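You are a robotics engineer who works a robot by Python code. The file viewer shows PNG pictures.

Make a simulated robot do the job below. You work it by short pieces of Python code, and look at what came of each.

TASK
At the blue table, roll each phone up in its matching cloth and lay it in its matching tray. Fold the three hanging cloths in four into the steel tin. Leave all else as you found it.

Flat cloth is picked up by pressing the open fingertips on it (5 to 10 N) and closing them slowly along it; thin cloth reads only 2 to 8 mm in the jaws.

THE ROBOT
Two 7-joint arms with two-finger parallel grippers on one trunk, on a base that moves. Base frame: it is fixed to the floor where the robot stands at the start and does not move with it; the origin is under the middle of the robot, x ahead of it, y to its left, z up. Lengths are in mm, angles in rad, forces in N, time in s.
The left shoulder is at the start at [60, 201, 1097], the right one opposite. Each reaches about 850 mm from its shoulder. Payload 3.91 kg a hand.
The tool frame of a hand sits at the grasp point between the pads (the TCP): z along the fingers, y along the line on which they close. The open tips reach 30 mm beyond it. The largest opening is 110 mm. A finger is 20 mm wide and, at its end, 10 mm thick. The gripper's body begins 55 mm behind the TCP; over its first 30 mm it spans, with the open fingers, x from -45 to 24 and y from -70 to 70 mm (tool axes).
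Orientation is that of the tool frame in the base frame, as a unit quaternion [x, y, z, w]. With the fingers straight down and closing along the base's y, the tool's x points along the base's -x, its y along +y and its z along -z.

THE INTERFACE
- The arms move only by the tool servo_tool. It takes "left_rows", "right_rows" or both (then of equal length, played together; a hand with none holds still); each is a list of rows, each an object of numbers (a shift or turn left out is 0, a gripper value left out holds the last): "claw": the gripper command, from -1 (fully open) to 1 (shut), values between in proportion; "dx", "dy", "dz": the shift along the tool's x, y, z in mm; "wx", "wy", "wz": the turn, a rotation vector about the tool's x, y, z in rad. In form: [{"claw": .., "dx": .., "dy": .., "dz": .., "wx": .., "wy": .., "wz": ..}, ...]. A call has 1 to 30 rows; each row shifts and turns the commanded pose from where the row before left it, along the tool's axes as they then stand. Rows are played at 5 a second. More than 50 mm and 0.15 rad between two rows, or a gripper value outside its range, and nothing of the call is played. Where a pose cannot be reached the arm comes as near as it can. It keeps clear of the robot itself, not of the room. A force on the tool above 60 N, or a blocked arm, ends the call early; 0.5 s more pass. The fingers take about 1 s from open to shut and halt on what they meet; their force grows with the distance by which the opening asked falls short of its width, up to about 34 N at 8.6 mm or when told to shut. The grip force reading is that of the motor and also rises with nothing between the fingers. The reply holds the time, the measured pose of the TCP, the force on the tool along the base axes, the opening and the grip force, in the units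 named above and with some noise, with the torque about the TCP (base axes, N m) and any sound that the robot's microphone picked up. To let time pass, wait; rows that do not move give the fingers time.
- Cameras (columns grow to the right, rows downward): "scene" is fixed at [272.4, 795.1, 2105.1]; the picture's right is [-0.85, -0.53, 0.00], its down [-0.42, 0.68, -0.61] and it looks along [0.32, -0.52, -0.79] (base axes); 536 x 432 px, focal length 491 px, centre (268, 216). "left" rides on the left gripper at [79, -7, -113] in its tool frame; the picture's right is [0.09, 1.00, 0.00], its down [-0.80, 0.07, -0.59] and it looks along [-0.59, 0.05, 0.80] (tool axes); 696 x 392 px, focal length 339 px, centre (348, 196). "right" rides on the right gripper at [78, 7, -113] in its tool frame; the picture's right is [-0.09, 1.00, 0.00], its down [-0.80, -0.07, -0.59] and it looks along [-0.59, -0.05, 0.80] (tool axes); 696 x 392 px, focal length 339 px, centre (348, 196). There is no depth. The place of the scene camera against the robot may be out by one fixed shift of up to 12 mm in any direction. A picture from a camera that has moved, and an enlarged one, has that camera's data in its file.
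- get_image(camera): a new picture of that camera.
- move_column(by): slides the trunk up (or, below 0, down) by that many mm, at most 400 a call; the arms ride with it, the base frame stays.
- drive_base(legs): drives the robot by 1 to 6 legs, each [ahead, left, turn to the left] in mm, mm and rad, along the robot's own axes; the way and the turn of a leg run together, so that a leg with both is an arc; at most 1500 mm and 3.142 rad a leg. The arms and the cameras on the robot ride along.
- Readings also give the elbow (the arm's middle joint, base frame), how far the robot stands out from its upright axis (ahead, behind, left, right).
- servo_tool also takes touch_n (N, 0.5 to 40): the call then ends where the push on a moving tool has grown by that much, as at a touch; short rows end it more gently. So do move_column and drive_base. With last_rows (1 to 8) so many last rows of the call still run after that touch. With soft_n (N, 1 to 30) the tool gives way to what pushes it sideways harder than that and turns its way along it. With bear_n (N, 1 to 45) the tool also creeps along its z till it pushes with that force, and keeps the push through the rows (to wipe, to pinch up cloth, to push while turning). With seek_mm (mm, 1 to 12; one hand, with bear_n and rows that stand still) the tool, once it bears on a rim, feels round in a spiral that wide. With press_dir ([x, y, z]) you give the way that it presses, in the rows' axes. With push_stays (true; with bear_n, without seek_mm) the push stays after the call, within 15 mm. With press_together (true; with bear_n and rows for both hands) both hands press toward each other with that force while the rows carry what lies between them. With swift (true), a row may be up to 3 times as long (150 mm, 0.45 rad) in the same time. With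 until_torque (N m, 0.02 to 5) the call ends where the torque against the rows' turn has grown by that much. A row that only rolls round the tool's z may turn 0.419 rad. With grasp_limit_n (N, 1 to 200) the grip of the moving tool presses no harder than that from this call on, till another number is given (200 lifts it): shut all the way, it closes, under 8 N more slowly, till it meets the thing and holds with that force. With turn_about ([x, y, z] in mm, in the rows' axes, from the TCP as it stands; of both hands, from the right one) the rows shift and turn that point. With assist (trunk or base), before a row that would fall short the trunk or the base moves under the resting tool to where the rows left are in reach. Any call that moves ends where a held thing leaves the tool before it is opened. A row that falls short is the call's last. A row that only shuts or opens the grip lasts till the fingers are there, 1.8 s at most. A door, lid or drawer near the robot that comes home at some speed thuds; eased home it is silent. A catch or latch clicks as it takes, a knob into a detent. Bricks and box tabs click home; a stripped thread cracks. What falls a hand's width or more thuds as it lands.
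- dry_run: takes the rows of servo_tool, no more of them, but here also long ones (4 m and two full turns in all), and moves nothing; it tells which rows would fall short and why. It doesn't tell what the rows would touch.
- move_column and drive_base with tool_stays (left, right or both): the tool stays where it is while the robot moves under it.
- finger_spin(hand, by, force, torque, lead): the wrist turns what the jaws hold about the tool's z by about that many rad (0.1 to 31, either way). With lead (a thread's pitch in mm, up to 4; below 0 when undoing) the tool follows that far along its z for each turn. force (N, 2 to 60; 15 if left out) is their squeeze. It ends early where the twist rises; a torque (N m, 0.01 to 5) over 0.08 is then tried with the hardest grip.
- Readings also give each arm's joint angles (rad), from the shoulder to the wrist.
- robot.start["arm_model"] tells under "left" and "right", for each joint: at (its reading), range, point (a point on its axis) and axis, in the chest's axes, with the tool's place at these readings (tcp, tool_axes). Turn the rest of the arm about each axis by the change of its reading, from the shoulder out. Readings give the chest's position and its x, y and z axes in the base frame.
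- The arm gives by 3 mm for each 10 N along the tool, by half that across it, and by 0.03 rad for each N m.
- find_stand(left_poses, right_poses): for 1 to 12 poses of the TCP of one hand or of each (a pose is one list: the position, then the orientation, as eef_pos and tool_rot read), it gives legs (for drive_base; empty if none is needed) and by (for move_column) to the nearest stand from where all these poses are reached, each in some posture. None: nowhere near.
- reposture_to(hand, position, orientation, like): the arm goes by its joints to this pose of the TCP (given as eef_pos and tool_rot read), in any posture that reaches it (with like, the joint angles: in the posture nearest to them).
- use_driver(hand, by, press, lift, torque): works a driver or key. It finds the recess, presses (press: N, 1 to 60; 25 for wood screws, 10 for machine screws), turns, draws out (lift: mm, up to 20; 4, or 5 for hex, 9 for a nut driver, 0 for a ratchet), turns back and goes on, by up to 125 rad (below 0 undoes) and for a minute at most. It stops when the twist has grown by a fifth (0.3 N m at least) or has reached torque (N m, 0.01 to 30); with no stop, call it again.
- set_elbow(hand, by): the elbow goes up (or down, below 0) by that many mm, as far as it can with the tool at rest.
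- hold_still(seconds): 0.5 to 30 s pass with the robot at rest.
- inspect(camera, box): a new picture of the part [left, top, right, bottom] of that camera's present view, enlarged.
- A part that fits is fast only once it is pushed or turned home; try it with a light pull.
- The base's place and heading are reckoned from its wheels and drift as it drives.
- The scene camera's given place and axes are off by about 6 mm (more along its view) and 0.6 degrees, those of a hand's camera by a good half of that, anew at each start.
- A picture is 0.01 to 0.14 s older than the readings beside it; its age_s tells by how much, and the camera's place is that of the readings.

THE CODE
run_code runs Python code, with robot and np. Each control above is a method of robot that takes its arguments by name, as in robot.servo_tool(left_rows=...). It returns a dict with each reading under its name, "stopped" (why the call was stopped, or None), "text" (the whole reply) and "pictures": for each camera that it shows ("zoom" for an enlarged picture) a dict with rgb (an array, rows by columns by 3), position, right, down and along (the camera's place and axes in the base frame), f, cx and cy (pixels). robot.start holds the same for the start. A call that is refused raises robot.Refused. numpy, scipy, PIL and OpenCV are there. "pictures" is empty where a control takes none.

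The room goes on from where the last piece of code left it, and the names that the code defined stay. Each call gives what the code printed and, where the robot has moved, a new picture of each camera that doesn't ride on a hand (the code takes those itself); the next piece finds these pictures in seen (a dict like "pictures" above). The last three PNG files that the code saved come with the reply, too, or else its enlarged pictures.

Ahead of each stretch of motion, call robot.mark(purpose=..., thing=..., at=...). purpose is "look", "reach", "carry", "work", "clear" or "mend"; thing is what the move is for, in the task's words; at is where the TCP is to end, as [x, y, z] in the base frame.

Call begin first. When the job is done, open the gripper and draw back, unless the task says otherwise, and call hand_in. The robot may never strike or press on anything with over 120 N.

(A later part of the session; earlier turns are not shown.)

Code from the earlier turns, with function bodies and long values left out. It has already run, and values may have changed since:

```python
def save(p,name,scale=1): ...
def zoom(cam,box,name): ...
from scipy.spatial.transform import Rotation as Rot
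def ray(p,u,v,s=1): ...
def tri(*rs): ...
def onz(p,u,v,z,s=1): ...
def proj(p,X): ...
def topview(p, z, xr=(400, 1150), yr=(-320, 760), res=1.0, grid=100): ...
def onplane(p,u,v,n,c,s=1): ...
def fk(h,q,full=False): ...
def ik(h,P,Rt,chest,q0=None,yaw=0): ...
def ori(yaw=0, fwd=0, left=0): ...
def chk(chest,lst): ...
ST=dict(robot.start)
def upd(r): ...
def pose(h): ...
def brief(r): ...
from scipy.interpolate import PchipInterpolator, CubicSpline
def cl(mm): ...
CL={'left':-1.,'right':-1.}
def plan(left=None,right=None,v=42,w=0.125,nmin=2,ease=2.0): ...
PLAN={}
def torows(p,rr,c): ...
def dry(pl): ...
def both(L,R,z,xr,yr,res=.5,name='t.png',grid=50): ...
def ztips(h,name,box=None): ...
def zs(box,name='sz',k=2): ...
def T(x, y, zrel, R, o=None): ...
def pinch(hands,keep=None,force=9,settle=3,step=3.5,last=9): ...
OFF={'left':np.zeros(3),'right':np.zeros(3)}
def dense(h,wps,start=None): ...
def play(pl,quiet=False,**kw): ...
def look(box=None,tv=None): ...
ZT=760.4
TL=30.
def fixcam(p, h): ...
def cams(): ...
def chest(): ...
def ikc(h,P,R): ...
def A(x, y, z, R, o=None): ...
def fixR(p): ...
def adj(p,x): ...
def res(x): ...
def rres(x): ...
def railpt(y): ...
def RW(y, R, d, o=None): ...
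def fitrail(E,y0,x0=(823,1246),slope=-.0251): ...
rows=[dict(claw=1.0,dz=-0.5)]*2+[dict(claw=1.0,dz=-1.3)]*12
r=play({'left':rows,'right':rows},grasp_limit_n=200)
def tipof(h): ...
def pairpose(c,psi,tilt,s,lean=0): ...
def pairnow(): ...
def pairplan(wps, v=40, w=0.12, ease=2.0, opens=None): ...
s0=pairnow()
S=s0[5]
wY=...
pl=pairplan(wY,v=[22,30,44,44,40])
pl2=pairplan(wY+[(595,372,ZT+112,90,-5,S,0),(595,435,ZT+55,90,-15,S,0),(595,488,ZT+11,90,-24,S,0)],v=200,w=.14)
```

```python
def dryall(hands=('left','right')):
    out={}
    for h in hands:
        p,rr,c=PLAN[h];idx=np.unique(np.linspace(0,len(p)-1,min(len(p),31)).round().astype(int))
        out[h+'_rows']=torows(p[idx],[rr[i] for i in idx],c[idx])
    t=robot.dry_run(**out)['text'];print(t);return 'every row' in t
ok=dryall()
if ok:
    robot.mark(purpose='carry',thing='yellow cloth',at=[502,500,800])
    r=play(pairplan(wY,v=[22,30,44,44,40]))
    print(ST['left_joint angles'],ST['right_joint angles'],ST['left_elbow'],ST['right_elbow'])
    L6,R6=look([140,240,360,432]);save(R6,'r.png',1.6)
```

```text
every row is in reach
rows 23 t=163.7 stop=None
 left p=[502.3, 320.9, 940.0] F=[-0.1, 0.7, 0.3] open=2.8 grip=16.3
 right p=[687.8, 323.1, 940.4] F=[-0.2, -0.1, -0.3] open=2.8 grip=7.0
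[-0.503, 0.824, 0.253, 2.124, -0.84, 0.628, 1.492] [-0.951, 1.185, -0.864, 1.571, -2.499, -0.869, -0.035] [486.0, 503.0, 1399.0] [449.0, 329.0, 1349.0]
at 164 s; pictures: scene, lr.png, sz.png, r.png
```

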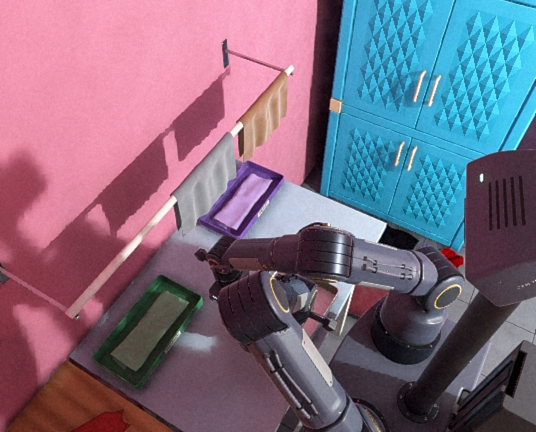

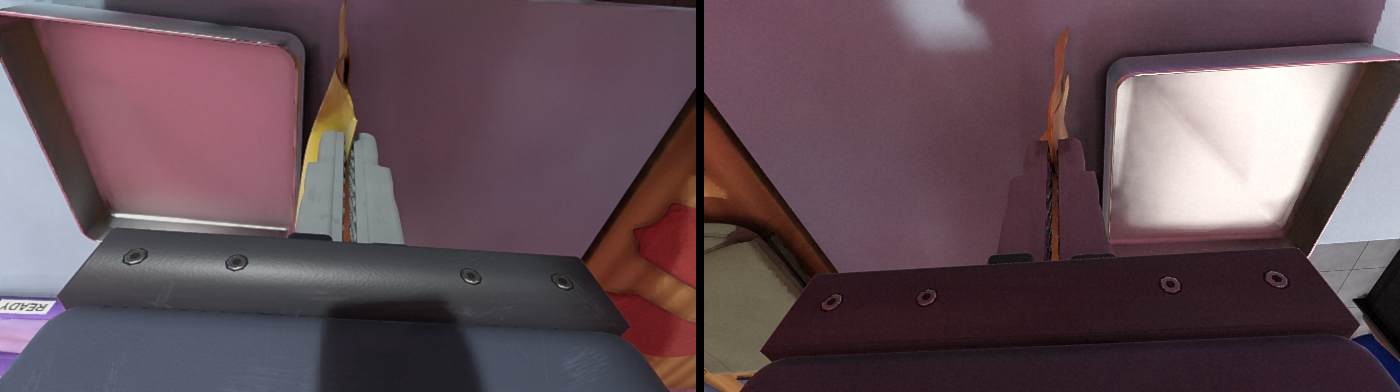

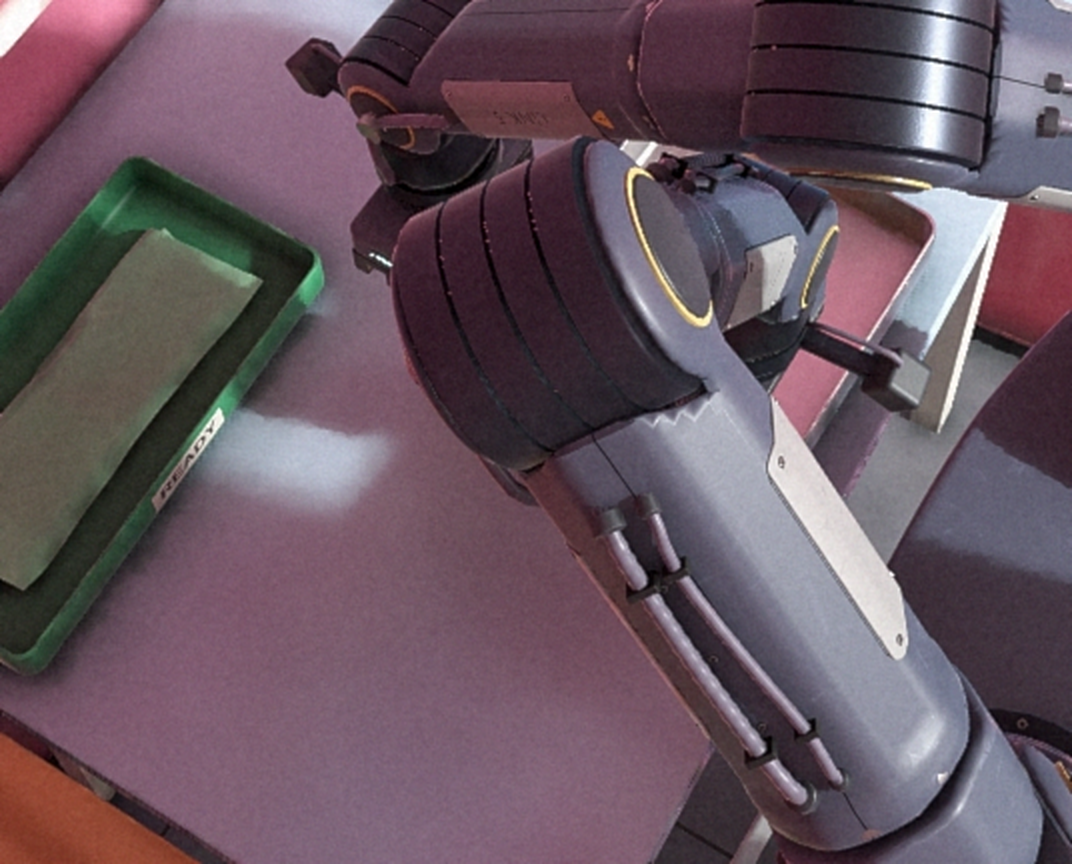

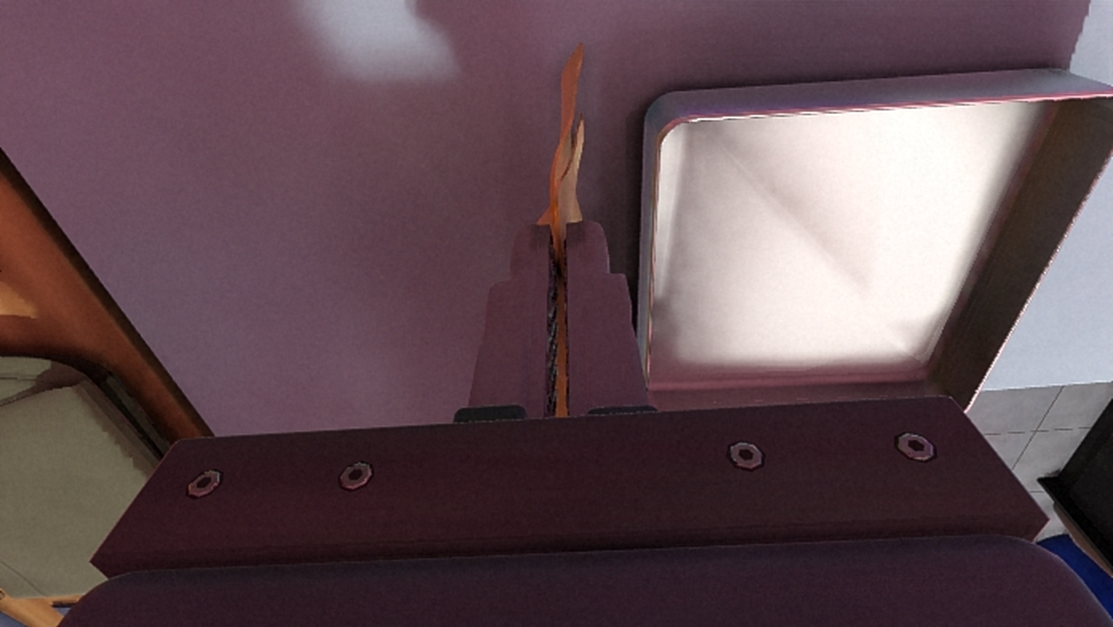

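```python
pl=pairplan([(595,372,ZT+114,90,-5,S,0),(595,435,ZT+58,90,-15,S,0),(595,492,ZT+11,90,-24,S,0)],v=[20,22,18],w=.07)
if dryall():
    r=play(pl)
    L6,R6=look([140,240,360,432],(ZT+3,(450,750),(310,560)))
```

```text
every row is in reach
rows 14 t=169.1 stop=None
 left p=[501.9, 504.1, 797.7] F=[-0.3, 0.5, 0.2] open=2.8 grip=16.6
 right p=[688.7, 504.5, 798.4] F=[0.6, 0.6, -0.3] open=3.0 grip=7.5
at 169 s; pictures: scene, lr.png, t.png, sz.png
```

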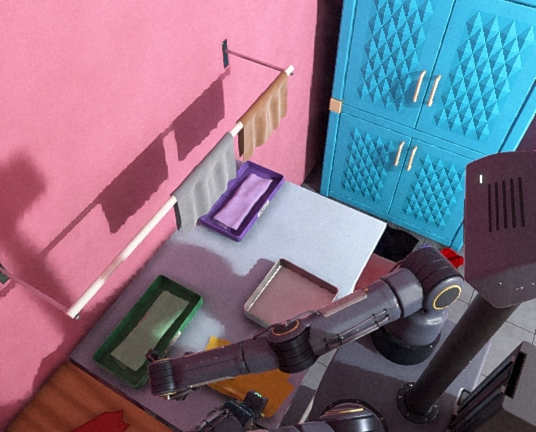

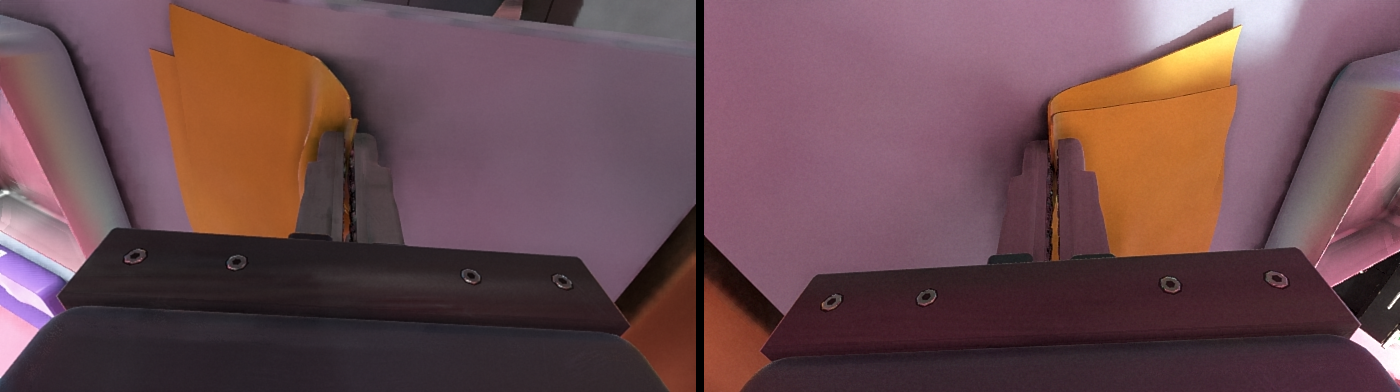

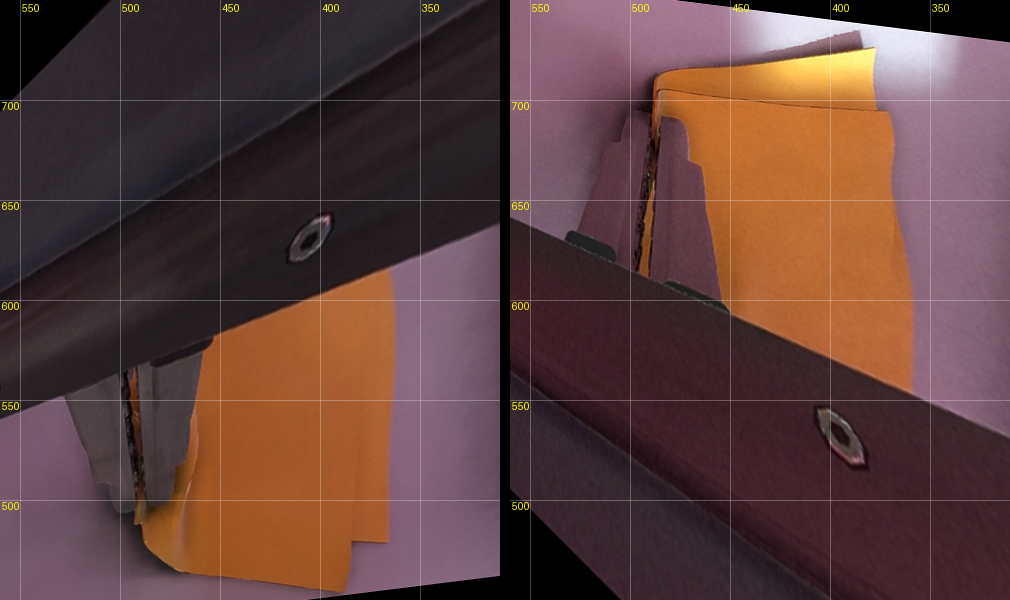

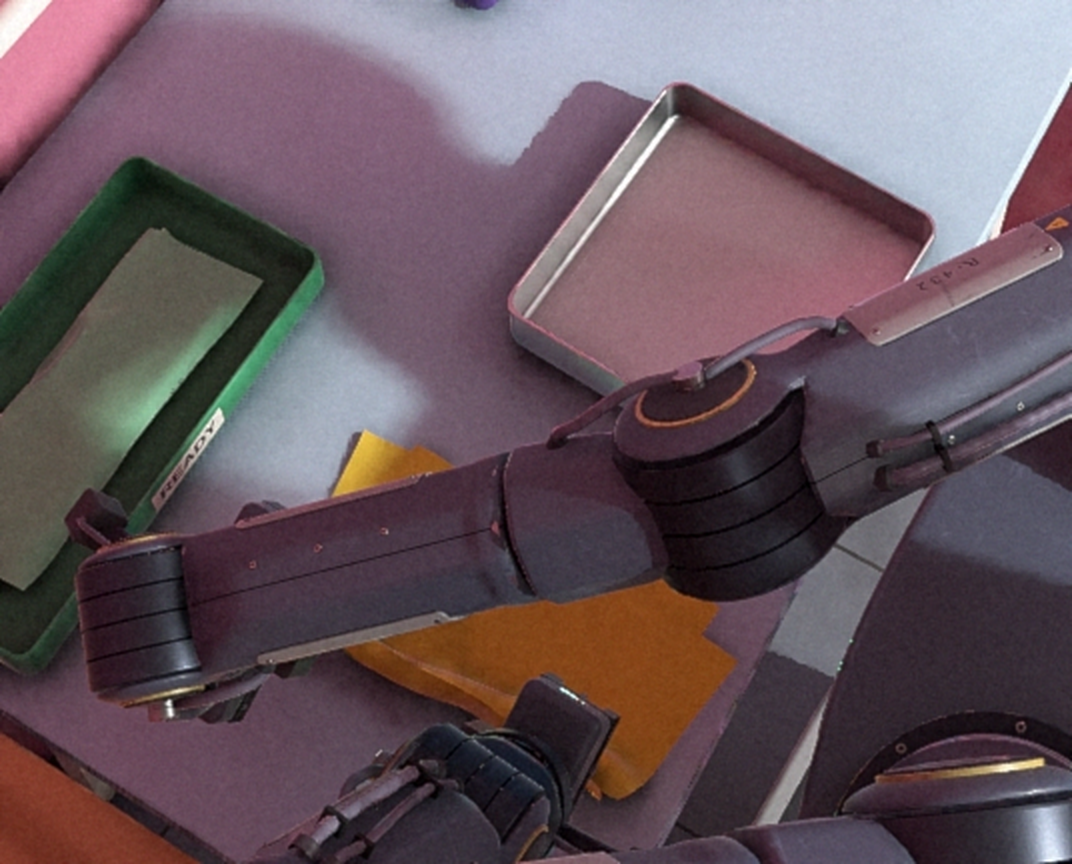

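```python
robot.mark(purpose='clear',thing='yellow cloth',at=[502,520,850])
pl=pairplan([(595,494,ZT+12,90,-24,S,0),(595,508,ZT+13,90,-22,S,0),(595,520,ZT+24,90,-16,S,0),(595,490,ZT+70,88,-4,S,0)],v=[2,10,14,26],w=.09,opens=[12,12,12,30],ease=1.2)
if dryall():
    r=play(pl)
    L6,R6=look([170,290,320,432],(ZT+3,(430,760),(310,560)))
```

```text
every row is in reach
rows 8 t=171.3 stop=None
 left p=[500.9, 495.5, 861.2] F=[-0.3, 0.5, 0.3] open=29.8 grip=0.2
 right p=[687.7, 488.3, 860.0] F=[0.3, 0.1, -0.6] open=30.0 grip=0.0
at 171 s; pictures: scene, lr.png, t.png, sz.png
```

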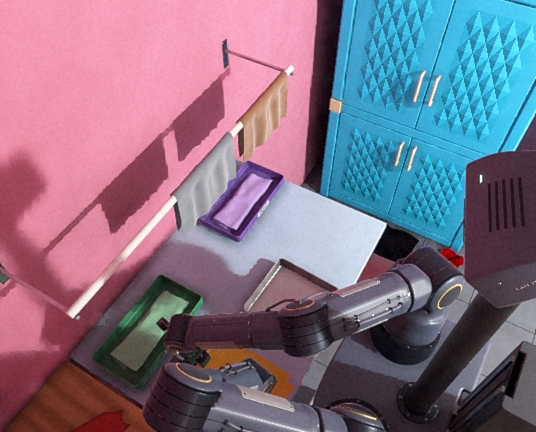

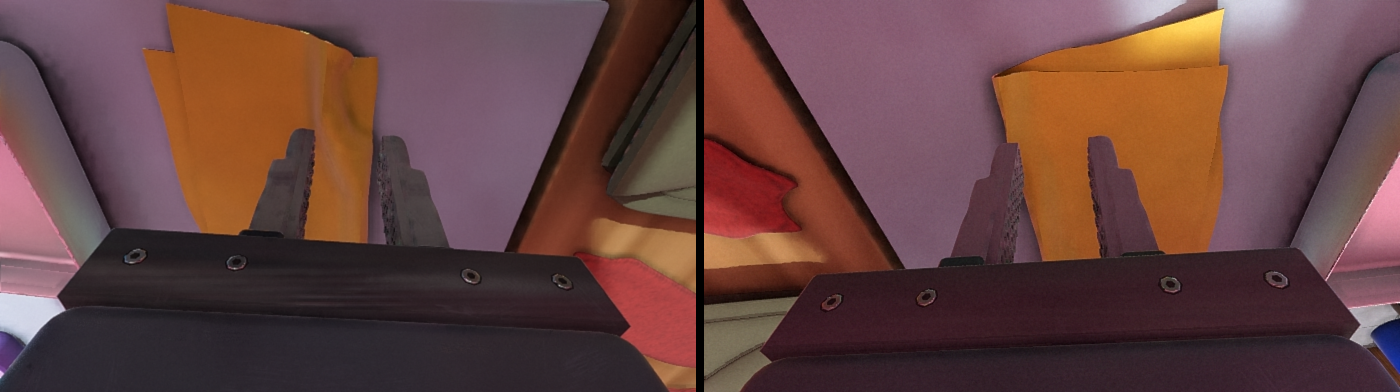

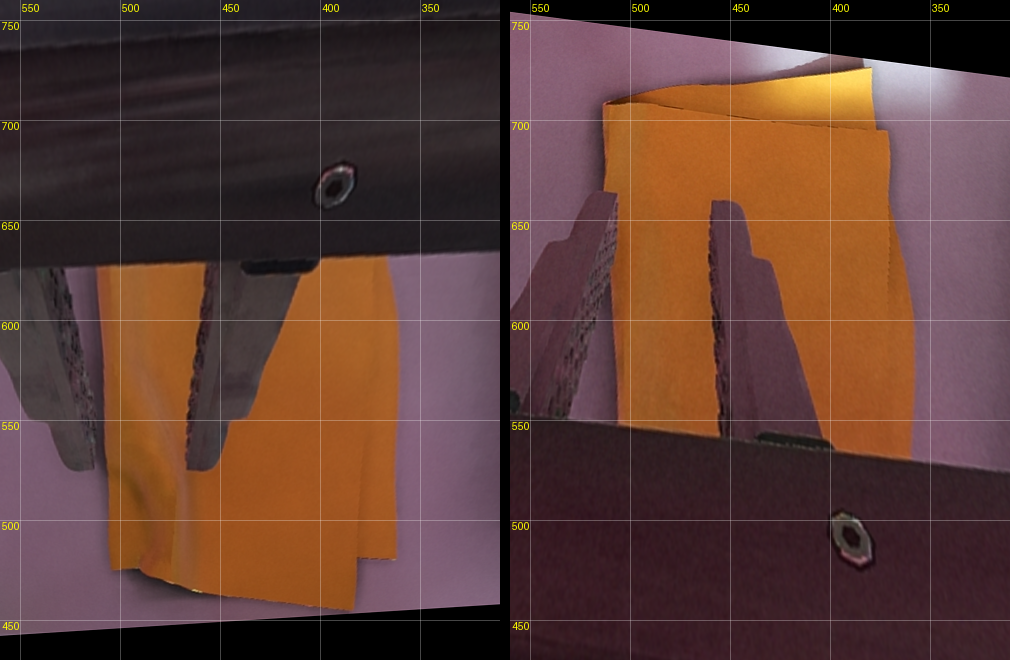

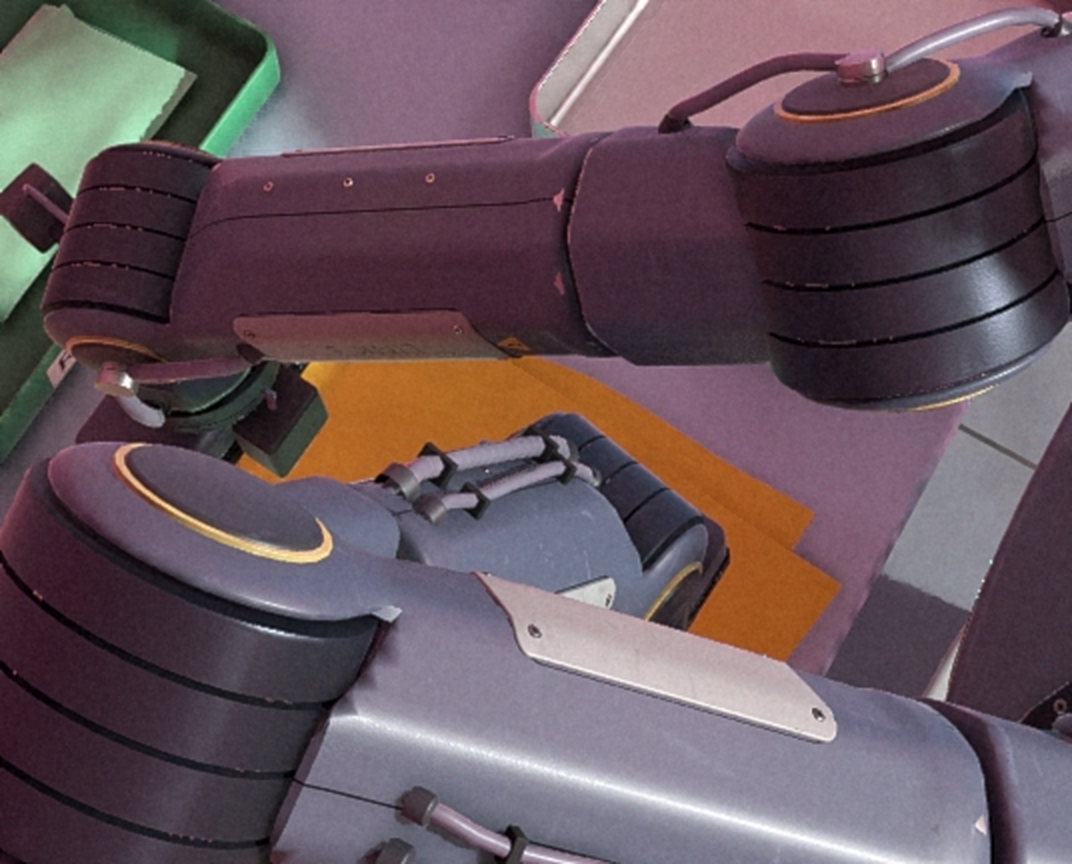

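```python
robot.mark(purpose='mend',thing='yellow cloth',at=[465,394,792])
pl=plan(left=[T(472,410,30,ori(-2),32),T(465.5,394,2.5,ori(-3),32)],right=[T(688,430,48,ori(179),14),T(684,400,30,ori(180),12)],v=[30,12],ease=1.5)
if dryall():
    play(pl)
    r=pinch(['left'],keep=[0,1,0],force=8)
    ztips('left','lz');L6,R6=look(None,(ZT+3,(430,760),(310,560)))
```

```text
left hand would fall short: row 2, 3, 4, 5, 6, 7 (row 2: the arm would meet the robot's body; short by 25.0 mm and 0.017 rad; the last pose is in reach with the trunk moved by -550.0 mm; with assist the robot looks for a place from which the rows are in reach)
at 171 s; pictures: scene
```

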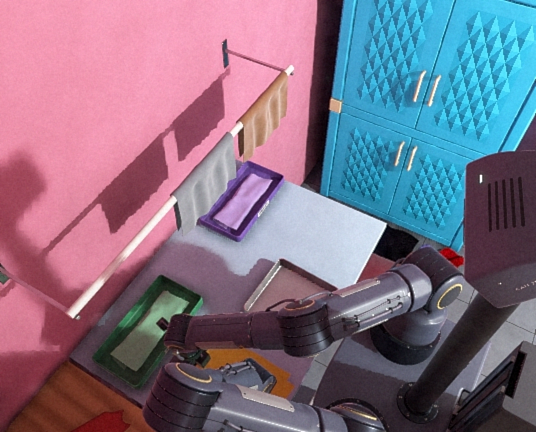

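```python
r=upd(robot.drive_base(legs=[[-42,0,0]]));brief(r);print(r['robot x, y, heading'])
pl=plan(left=[T(465,412,28,ori(-2),32),T(465.5,396,12,ori(-3),32)],right=[T(675,425,45,ori(179),14),T(684,402,32,ori(180),12)],v=[30,12],ease=1.5)
if dryall():
    play(pl)
    L6,R6=look(None,(ZT+3,(430,760),(310,560)))
```

```text
t=172.5 stop=None
 left p=[456.8, 496.0, 861.2] F=[-0.4, 0.1, 0.2] open=29.8 grip=0.0
 right p=[644.0, 490.1, 860.5] F=[0.1, 0.1, -0.4] open=30.0 grip=0.0
[164.4, 337.2, -0.0]
every row is in reach
rows 7 t=174.3 stop=None
 left p=[466.2, 395.5, 802.6] F=[-0.3, 0.4, 0.4] open=32.8 grip=0.1
 right p=[684.4, 401.5, 822.0] F=[0.1, 0.2, -0.2] open=14.0 grip=0.0
at 174 s; pictures: scene, lr.png, t.png
```

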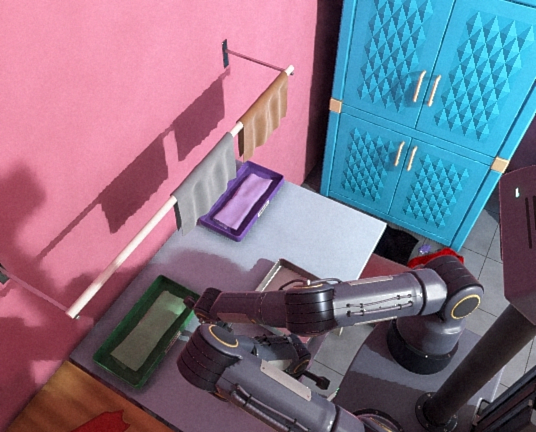

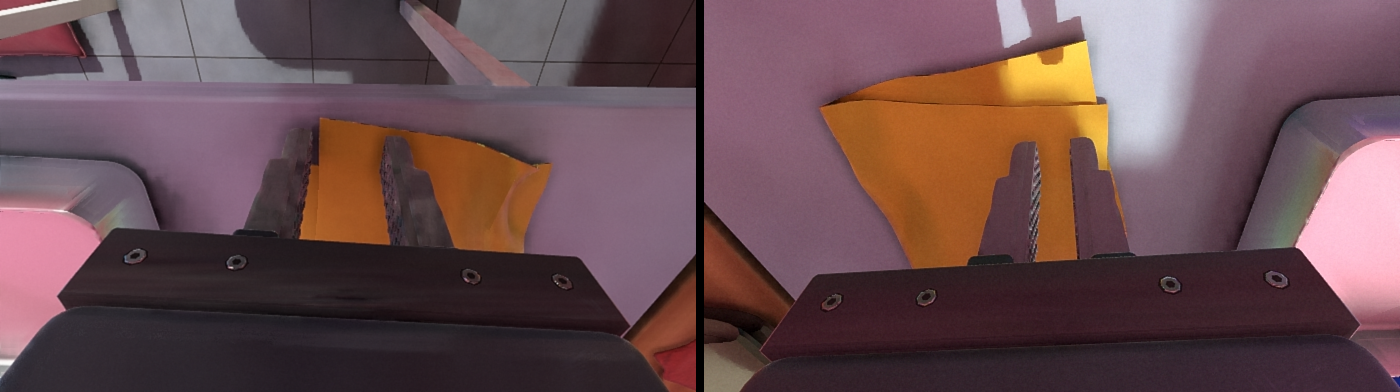

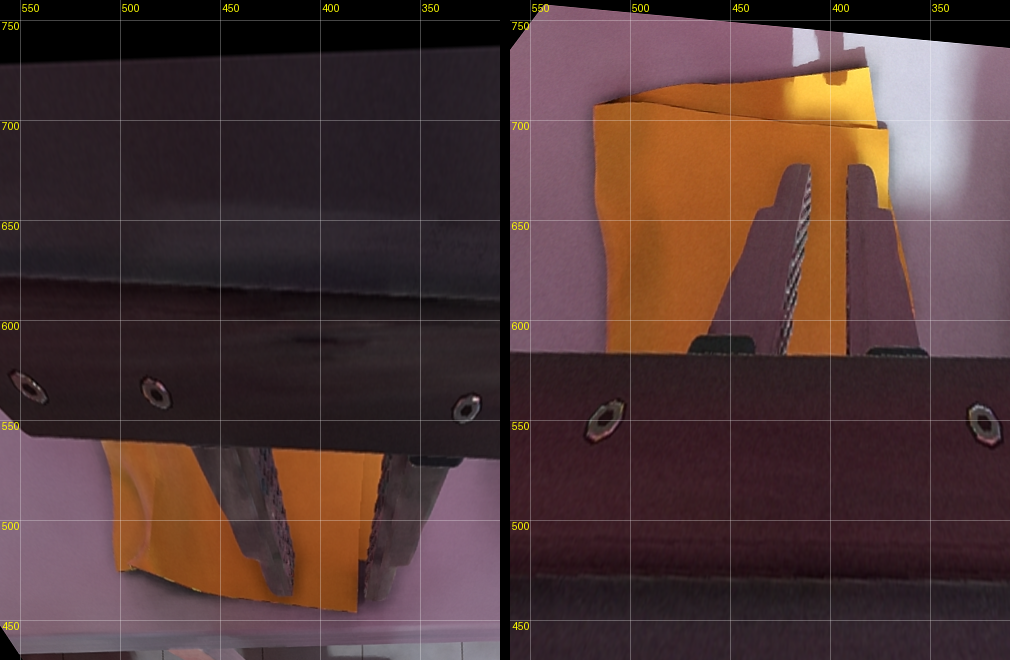

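```python
play(plan(left=[T(465.3,394,2.5,ori(-3))],v=8,ease=1))
r=pinch(['left'],keep=[0,1,0],force=8)
ztips('left','lz');L6,R6=look(None,(ZT+3,(430,760),(310,560)))
```

```text
rows 3 t=175.2 stop=None
 left p=[464.7, 393.5, 792.2] F=[0.1, 0.5, 1.2] open=32.8 grip=0.0
 right p=[684.5, 401.7, 822.2] F=[0.0, 0.3, -0.2] open=14.0 grip=0.1
rows 13 t=178.0 stop=None
 left p=[464.4, 407.8, 791.9] F=[0.2, -1.4, 7.7] open=3.0 grip=7.6
 right p=[684.5, 401.8, 822.4] F=[0.0, 0.2, -0.2] open=14.0 grip=0.1
at 178 s; pictures: scene, lz.png, lr.png, t.png
```

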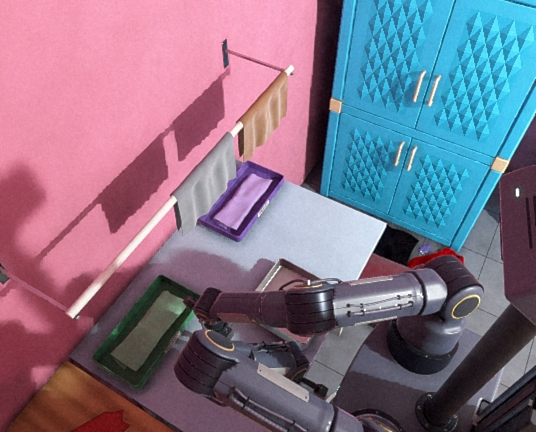

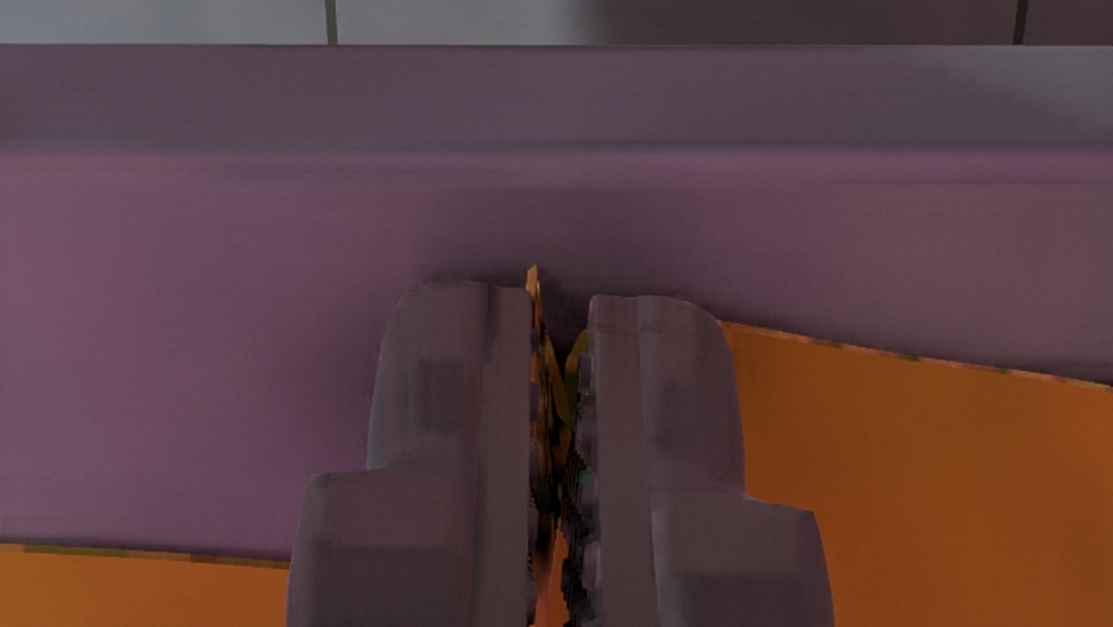

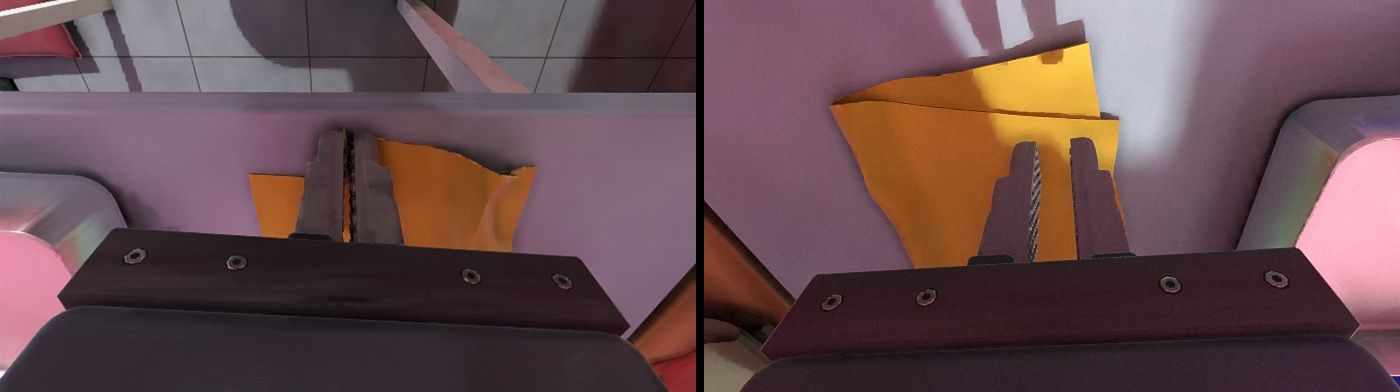

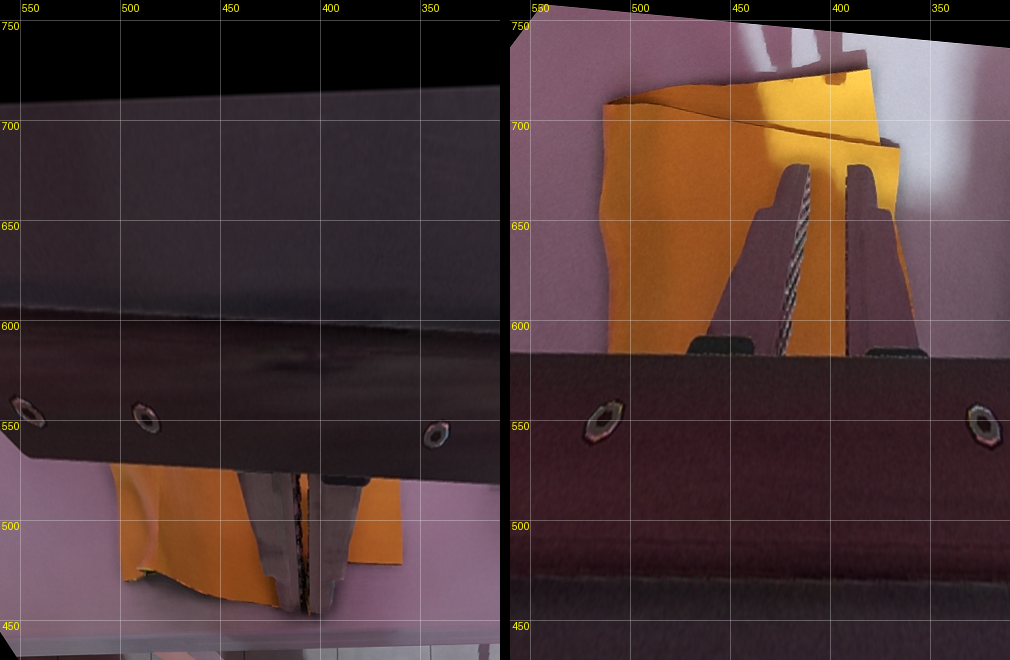

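```python
pl=plan(left=[T(466,404,8,ori(-2)),T(477,393,9,ori(2)),T(487,385,7,ori(5))],v=7,ease=1.5)
play(pl)
L6,R6=look(None,(ZT+3,(430,760),(310,560)))
```

```text
rows 8 t=179.9 stop=None
 left p=[487.3, 386.9, 798.0] F=[-0.2, 0.5, 0.5] open=3.0 grip=8.3
 right p=[684.6, 401.9, 822.4] F=[0.1, 0.2, -0.2] open=14.0 grip=0.1
at 180 s; pictures: scene, lr.png, t.png
```

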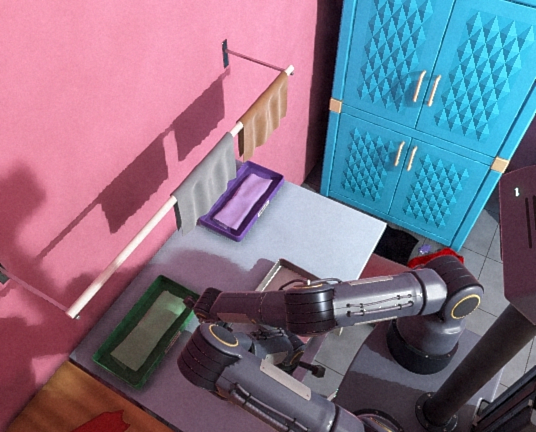

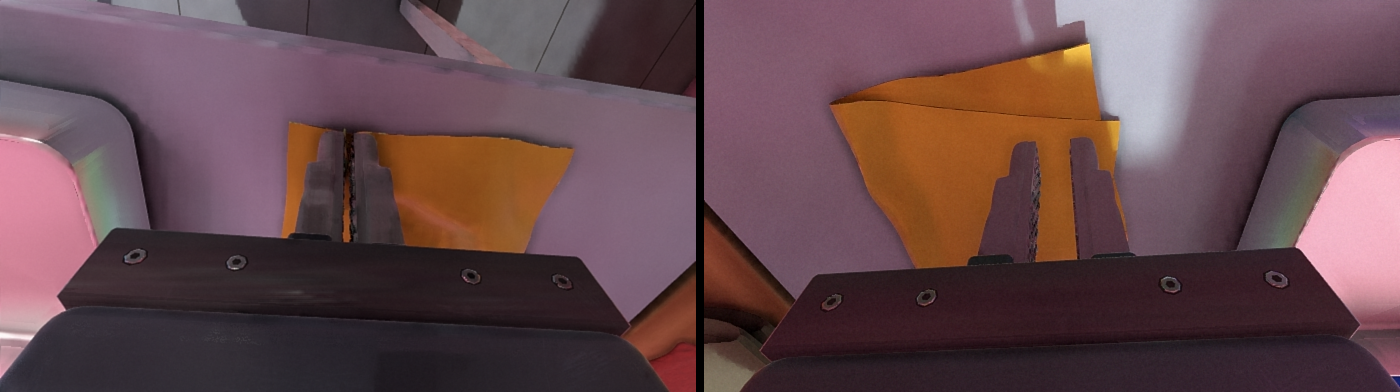

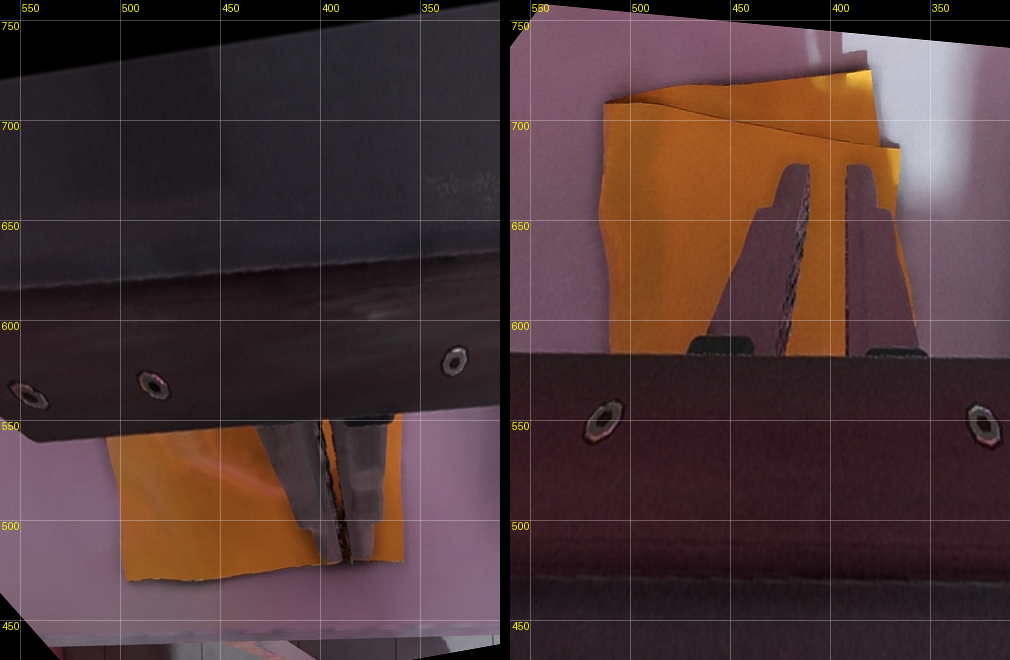

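```python
play(plan(left=[T(487.3,386.9,3,ori(5))],right=[T(676,396,14,ori(174)),T(672,394,4.5,ori(172))] [1:],v=12,ease=1.2))
def worldrows(h,steps):
    # steps: (dx,dy,dz in base axes, yaw in degrees)
    p,R=pose(h);P=[p];Rs=[R]
    for s in steps:
        P.append(P[-1]+np.array(s[:3]));Rs.append(Rot.from_euler('z',s[3],degrees=True).as_matrix()@Rs[-1])
    return torows(np.array(P),Rs,np.full(len(P),CL[h]))
st=[(0,0,0,0)]*3+[(3.6,1.0,0,1.3)]*6
r=play({'left':worldrows('left',[(0,0,0,0)]*9),'right':worldrows('right',st)},bear_n=2.5)
L6,R6=look(None,(ZT+3,(430,760),(310,560)))
```

```text
rows 4 t=181.1 stop=None
 left p=[487.8, 386.6, 793.7] F=[-0.1, 0.5, 1.0] open=3.0 grip=8.0
 right p=[671.8, 394.0, 794.5] F=[-0.2, 0.0, 0.0] open=14.0 grip=0.0
rows 9 t=183.3 stop=None
 left p=[488.0, 386.7, 793.1] F=[0.6, 0.5, 2.4] open=3.0 grip=8.0
 right p=[693.4, 399.9, 792.8] F=[-1.4, 0.0, 2.1] open=12.0 grip=0.1
at 183 s; pictures: scene, lr.png, t.png
```

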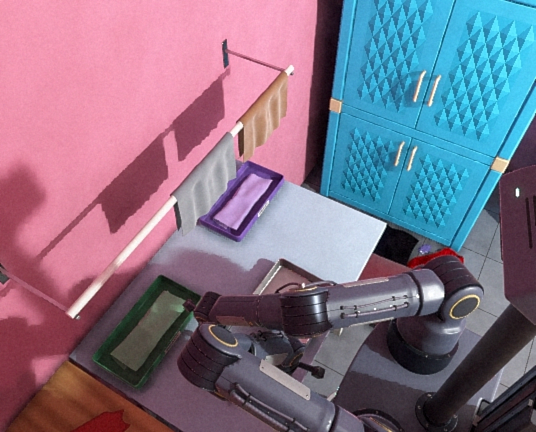

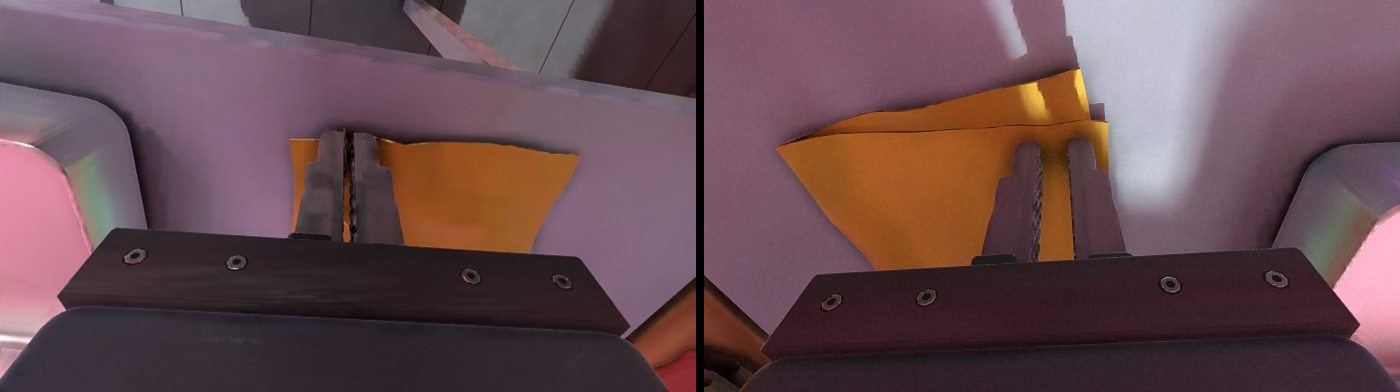

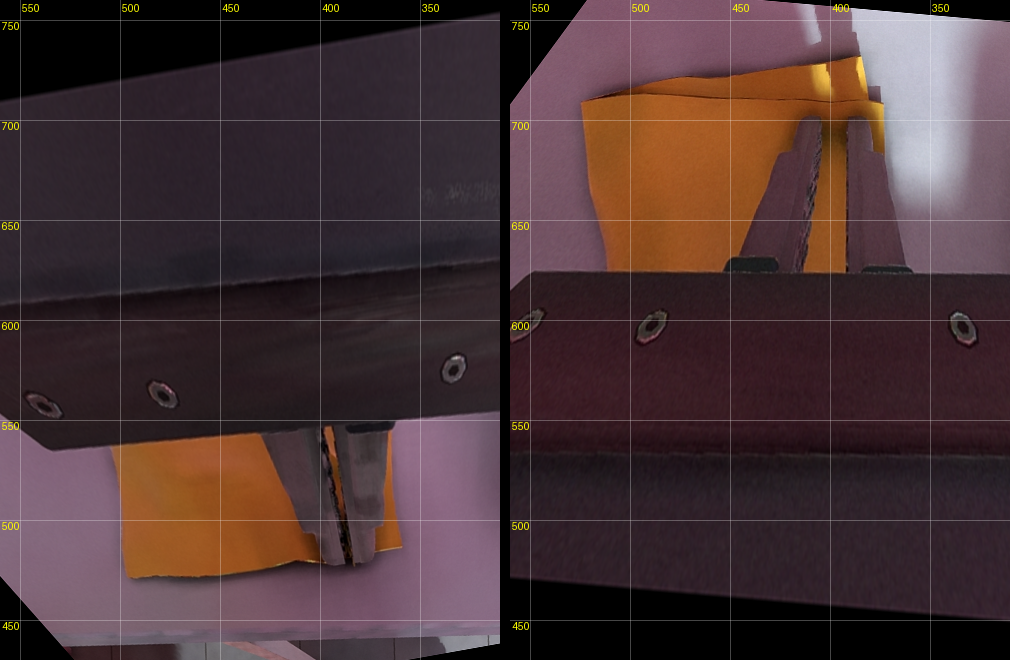

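```python
r=play({'left':worldrows('left',[(0,0,0,0)]*4)},bear_n=8,push_stays=True)
r=play({'right':worldrows('right',[(0,0,0,0)]+[(3.2,1.3,0,0.9)]*5)},bear_n=1.5)
L6,R6=look(None,(ZT+3,(430,760),(310,560)))
```

```text
rows 4 t=184.4 stop=None
 left p=[487.7, 386.8, 792.7] F=[1.2, -0.7, 7.6] open=3.0 grip=8.2
 right p=[693.3, 399.8, 792.7] F=[-1.3, 0.3, 2.4] open=12.0 grip=0.0
rows 6 t=186.1 stop=None
 left p=[487.7, 386.8, 792.7] F=[1.0, -0.4, 7.4] open=3.0 grip=7.8
 right p=[709.2, 406.0, 792.9] F=[-1.5, 0.0, 1.4] open=12.0 grip=0.1
at 186 s; pictures: scene, lr.png, t.png
```

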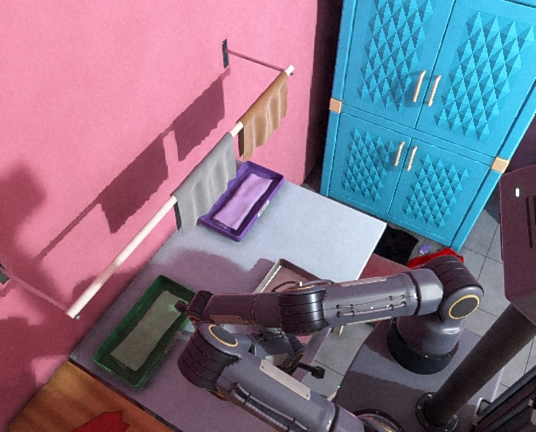

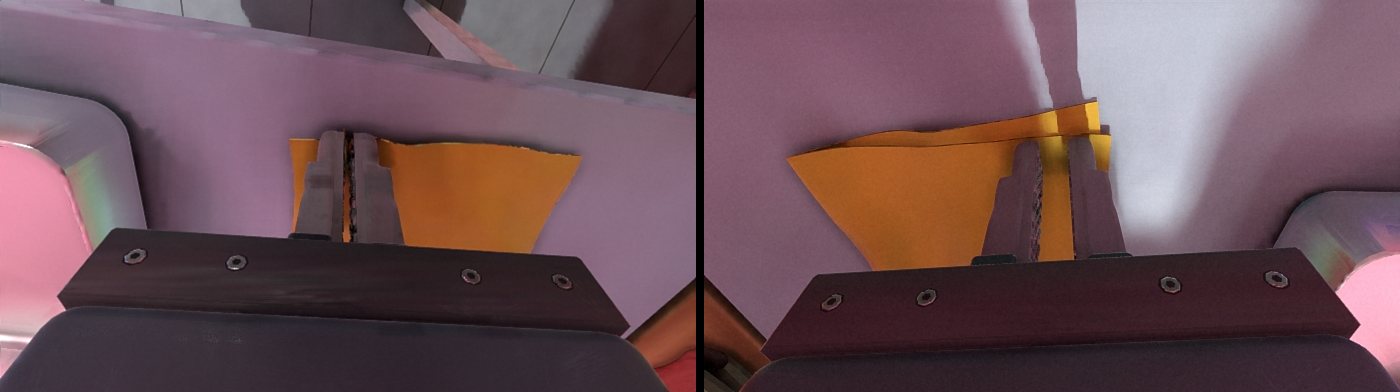

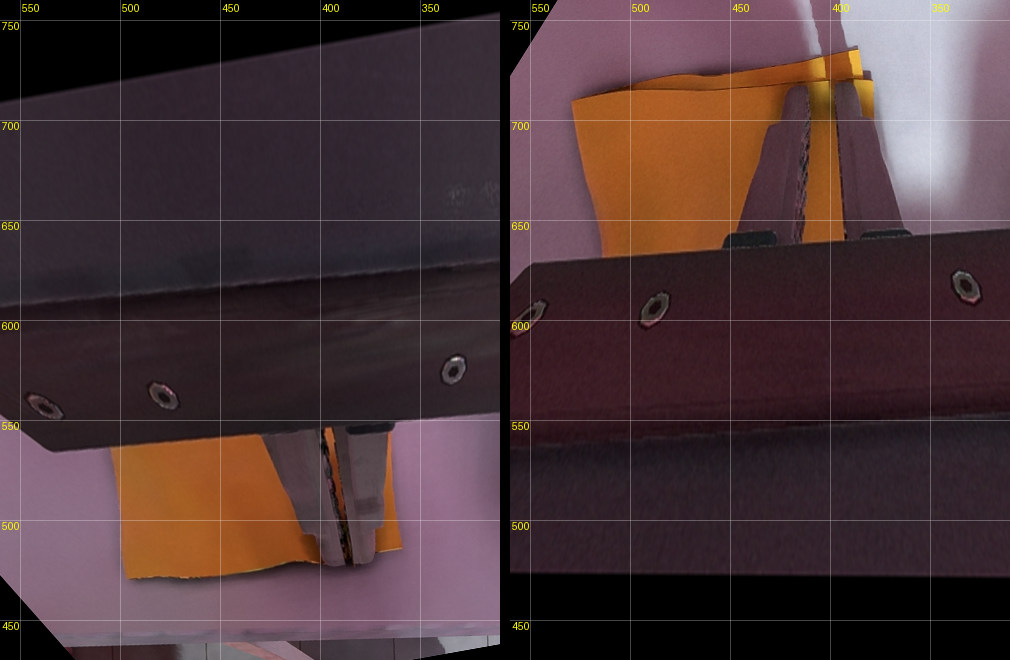

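```python
robot.mark(purpose='clear',thing='yellow cloth',at=[490,375,830])
pl=plan(left=[T(487.7,386,7,ori(5),3),T(488.5,378,7,ori(5),22),T(489,372,12,ori(5),32),T(495,385,40,ori(0),36)],
        right=[T(709,406,7,ori(184)),T(709,406,14,ori(184)),T(708,406,24,ori(183),20),T(700,405,40,ori(178),36)],v=[4,5,6,16],ease=1.2)
play(pl)
print(pairnow())
robot.mark(purpose='reach',thing='yellow cloth',at=[591,500,794])
pl=pairplan([(598,420,ZT+52,55,0,185,0),(598,438,ZT+50,15,0,140,0),(598,440,ZT+30,6.5,0,122,0)],v=35,w=.125,opens=[38,40,40])
dryall()
```

```text
rows 9 t=188.8 stop=None
 left p=[495.0, 385.4, 831.4] F=[0.0, 0.2, 0.3] open=36.0 grip=0.1
 right p=[700.3, 404.9, 831.1] F=[0.0, -0.1, -0.6] open=35.6 grip=0.1
[597.7 395.1 801.3  95.5  -0.  206.5  -0.3]
every row is in reach
at 189 s; pictures: scene
```

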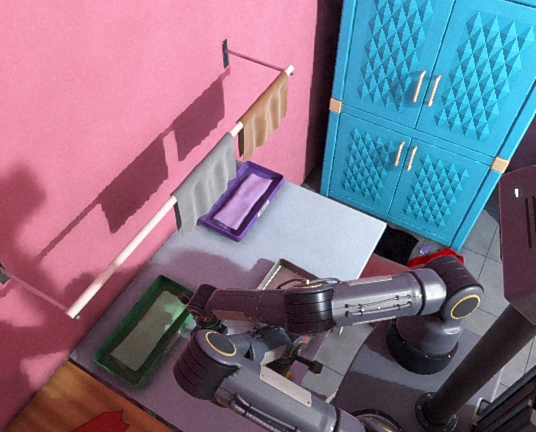

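```python
L6,R6=cams();both(L6,R6,ZT+3,(430,760),(310,560),name='t0.png')
r=play(pl)
print(ST['left_joint angles'],ST['right_joint angles'],ST['left_elbow'],ST['right_elbow'])
L7,R7=look(None,(ZT+3,(430,760),(310,560)))
```

```text
rows 15 t=192.3 stop=None
 left p=[591.4, 500.0, 820.5] F=[0.2, 0.2, 0.3] open=39.0 grip=0.2
 right p=[605.4, 378.6, 820.3] F=[0.0, -0.1, -0.2] open=38.4 grip=0.1
[0.34, 1.068, 0.412, 1.878, -1.377, 0.728, -0.307] [-1.112, 1.609, -0.962, 1.55, -1.96, -0.845, 1.257] [504.0, 686.0, 1261.0] [374.0, 423.0, 1233.0]
at 192 s; pictures: scene, t0.png, lr.png, t.png
```

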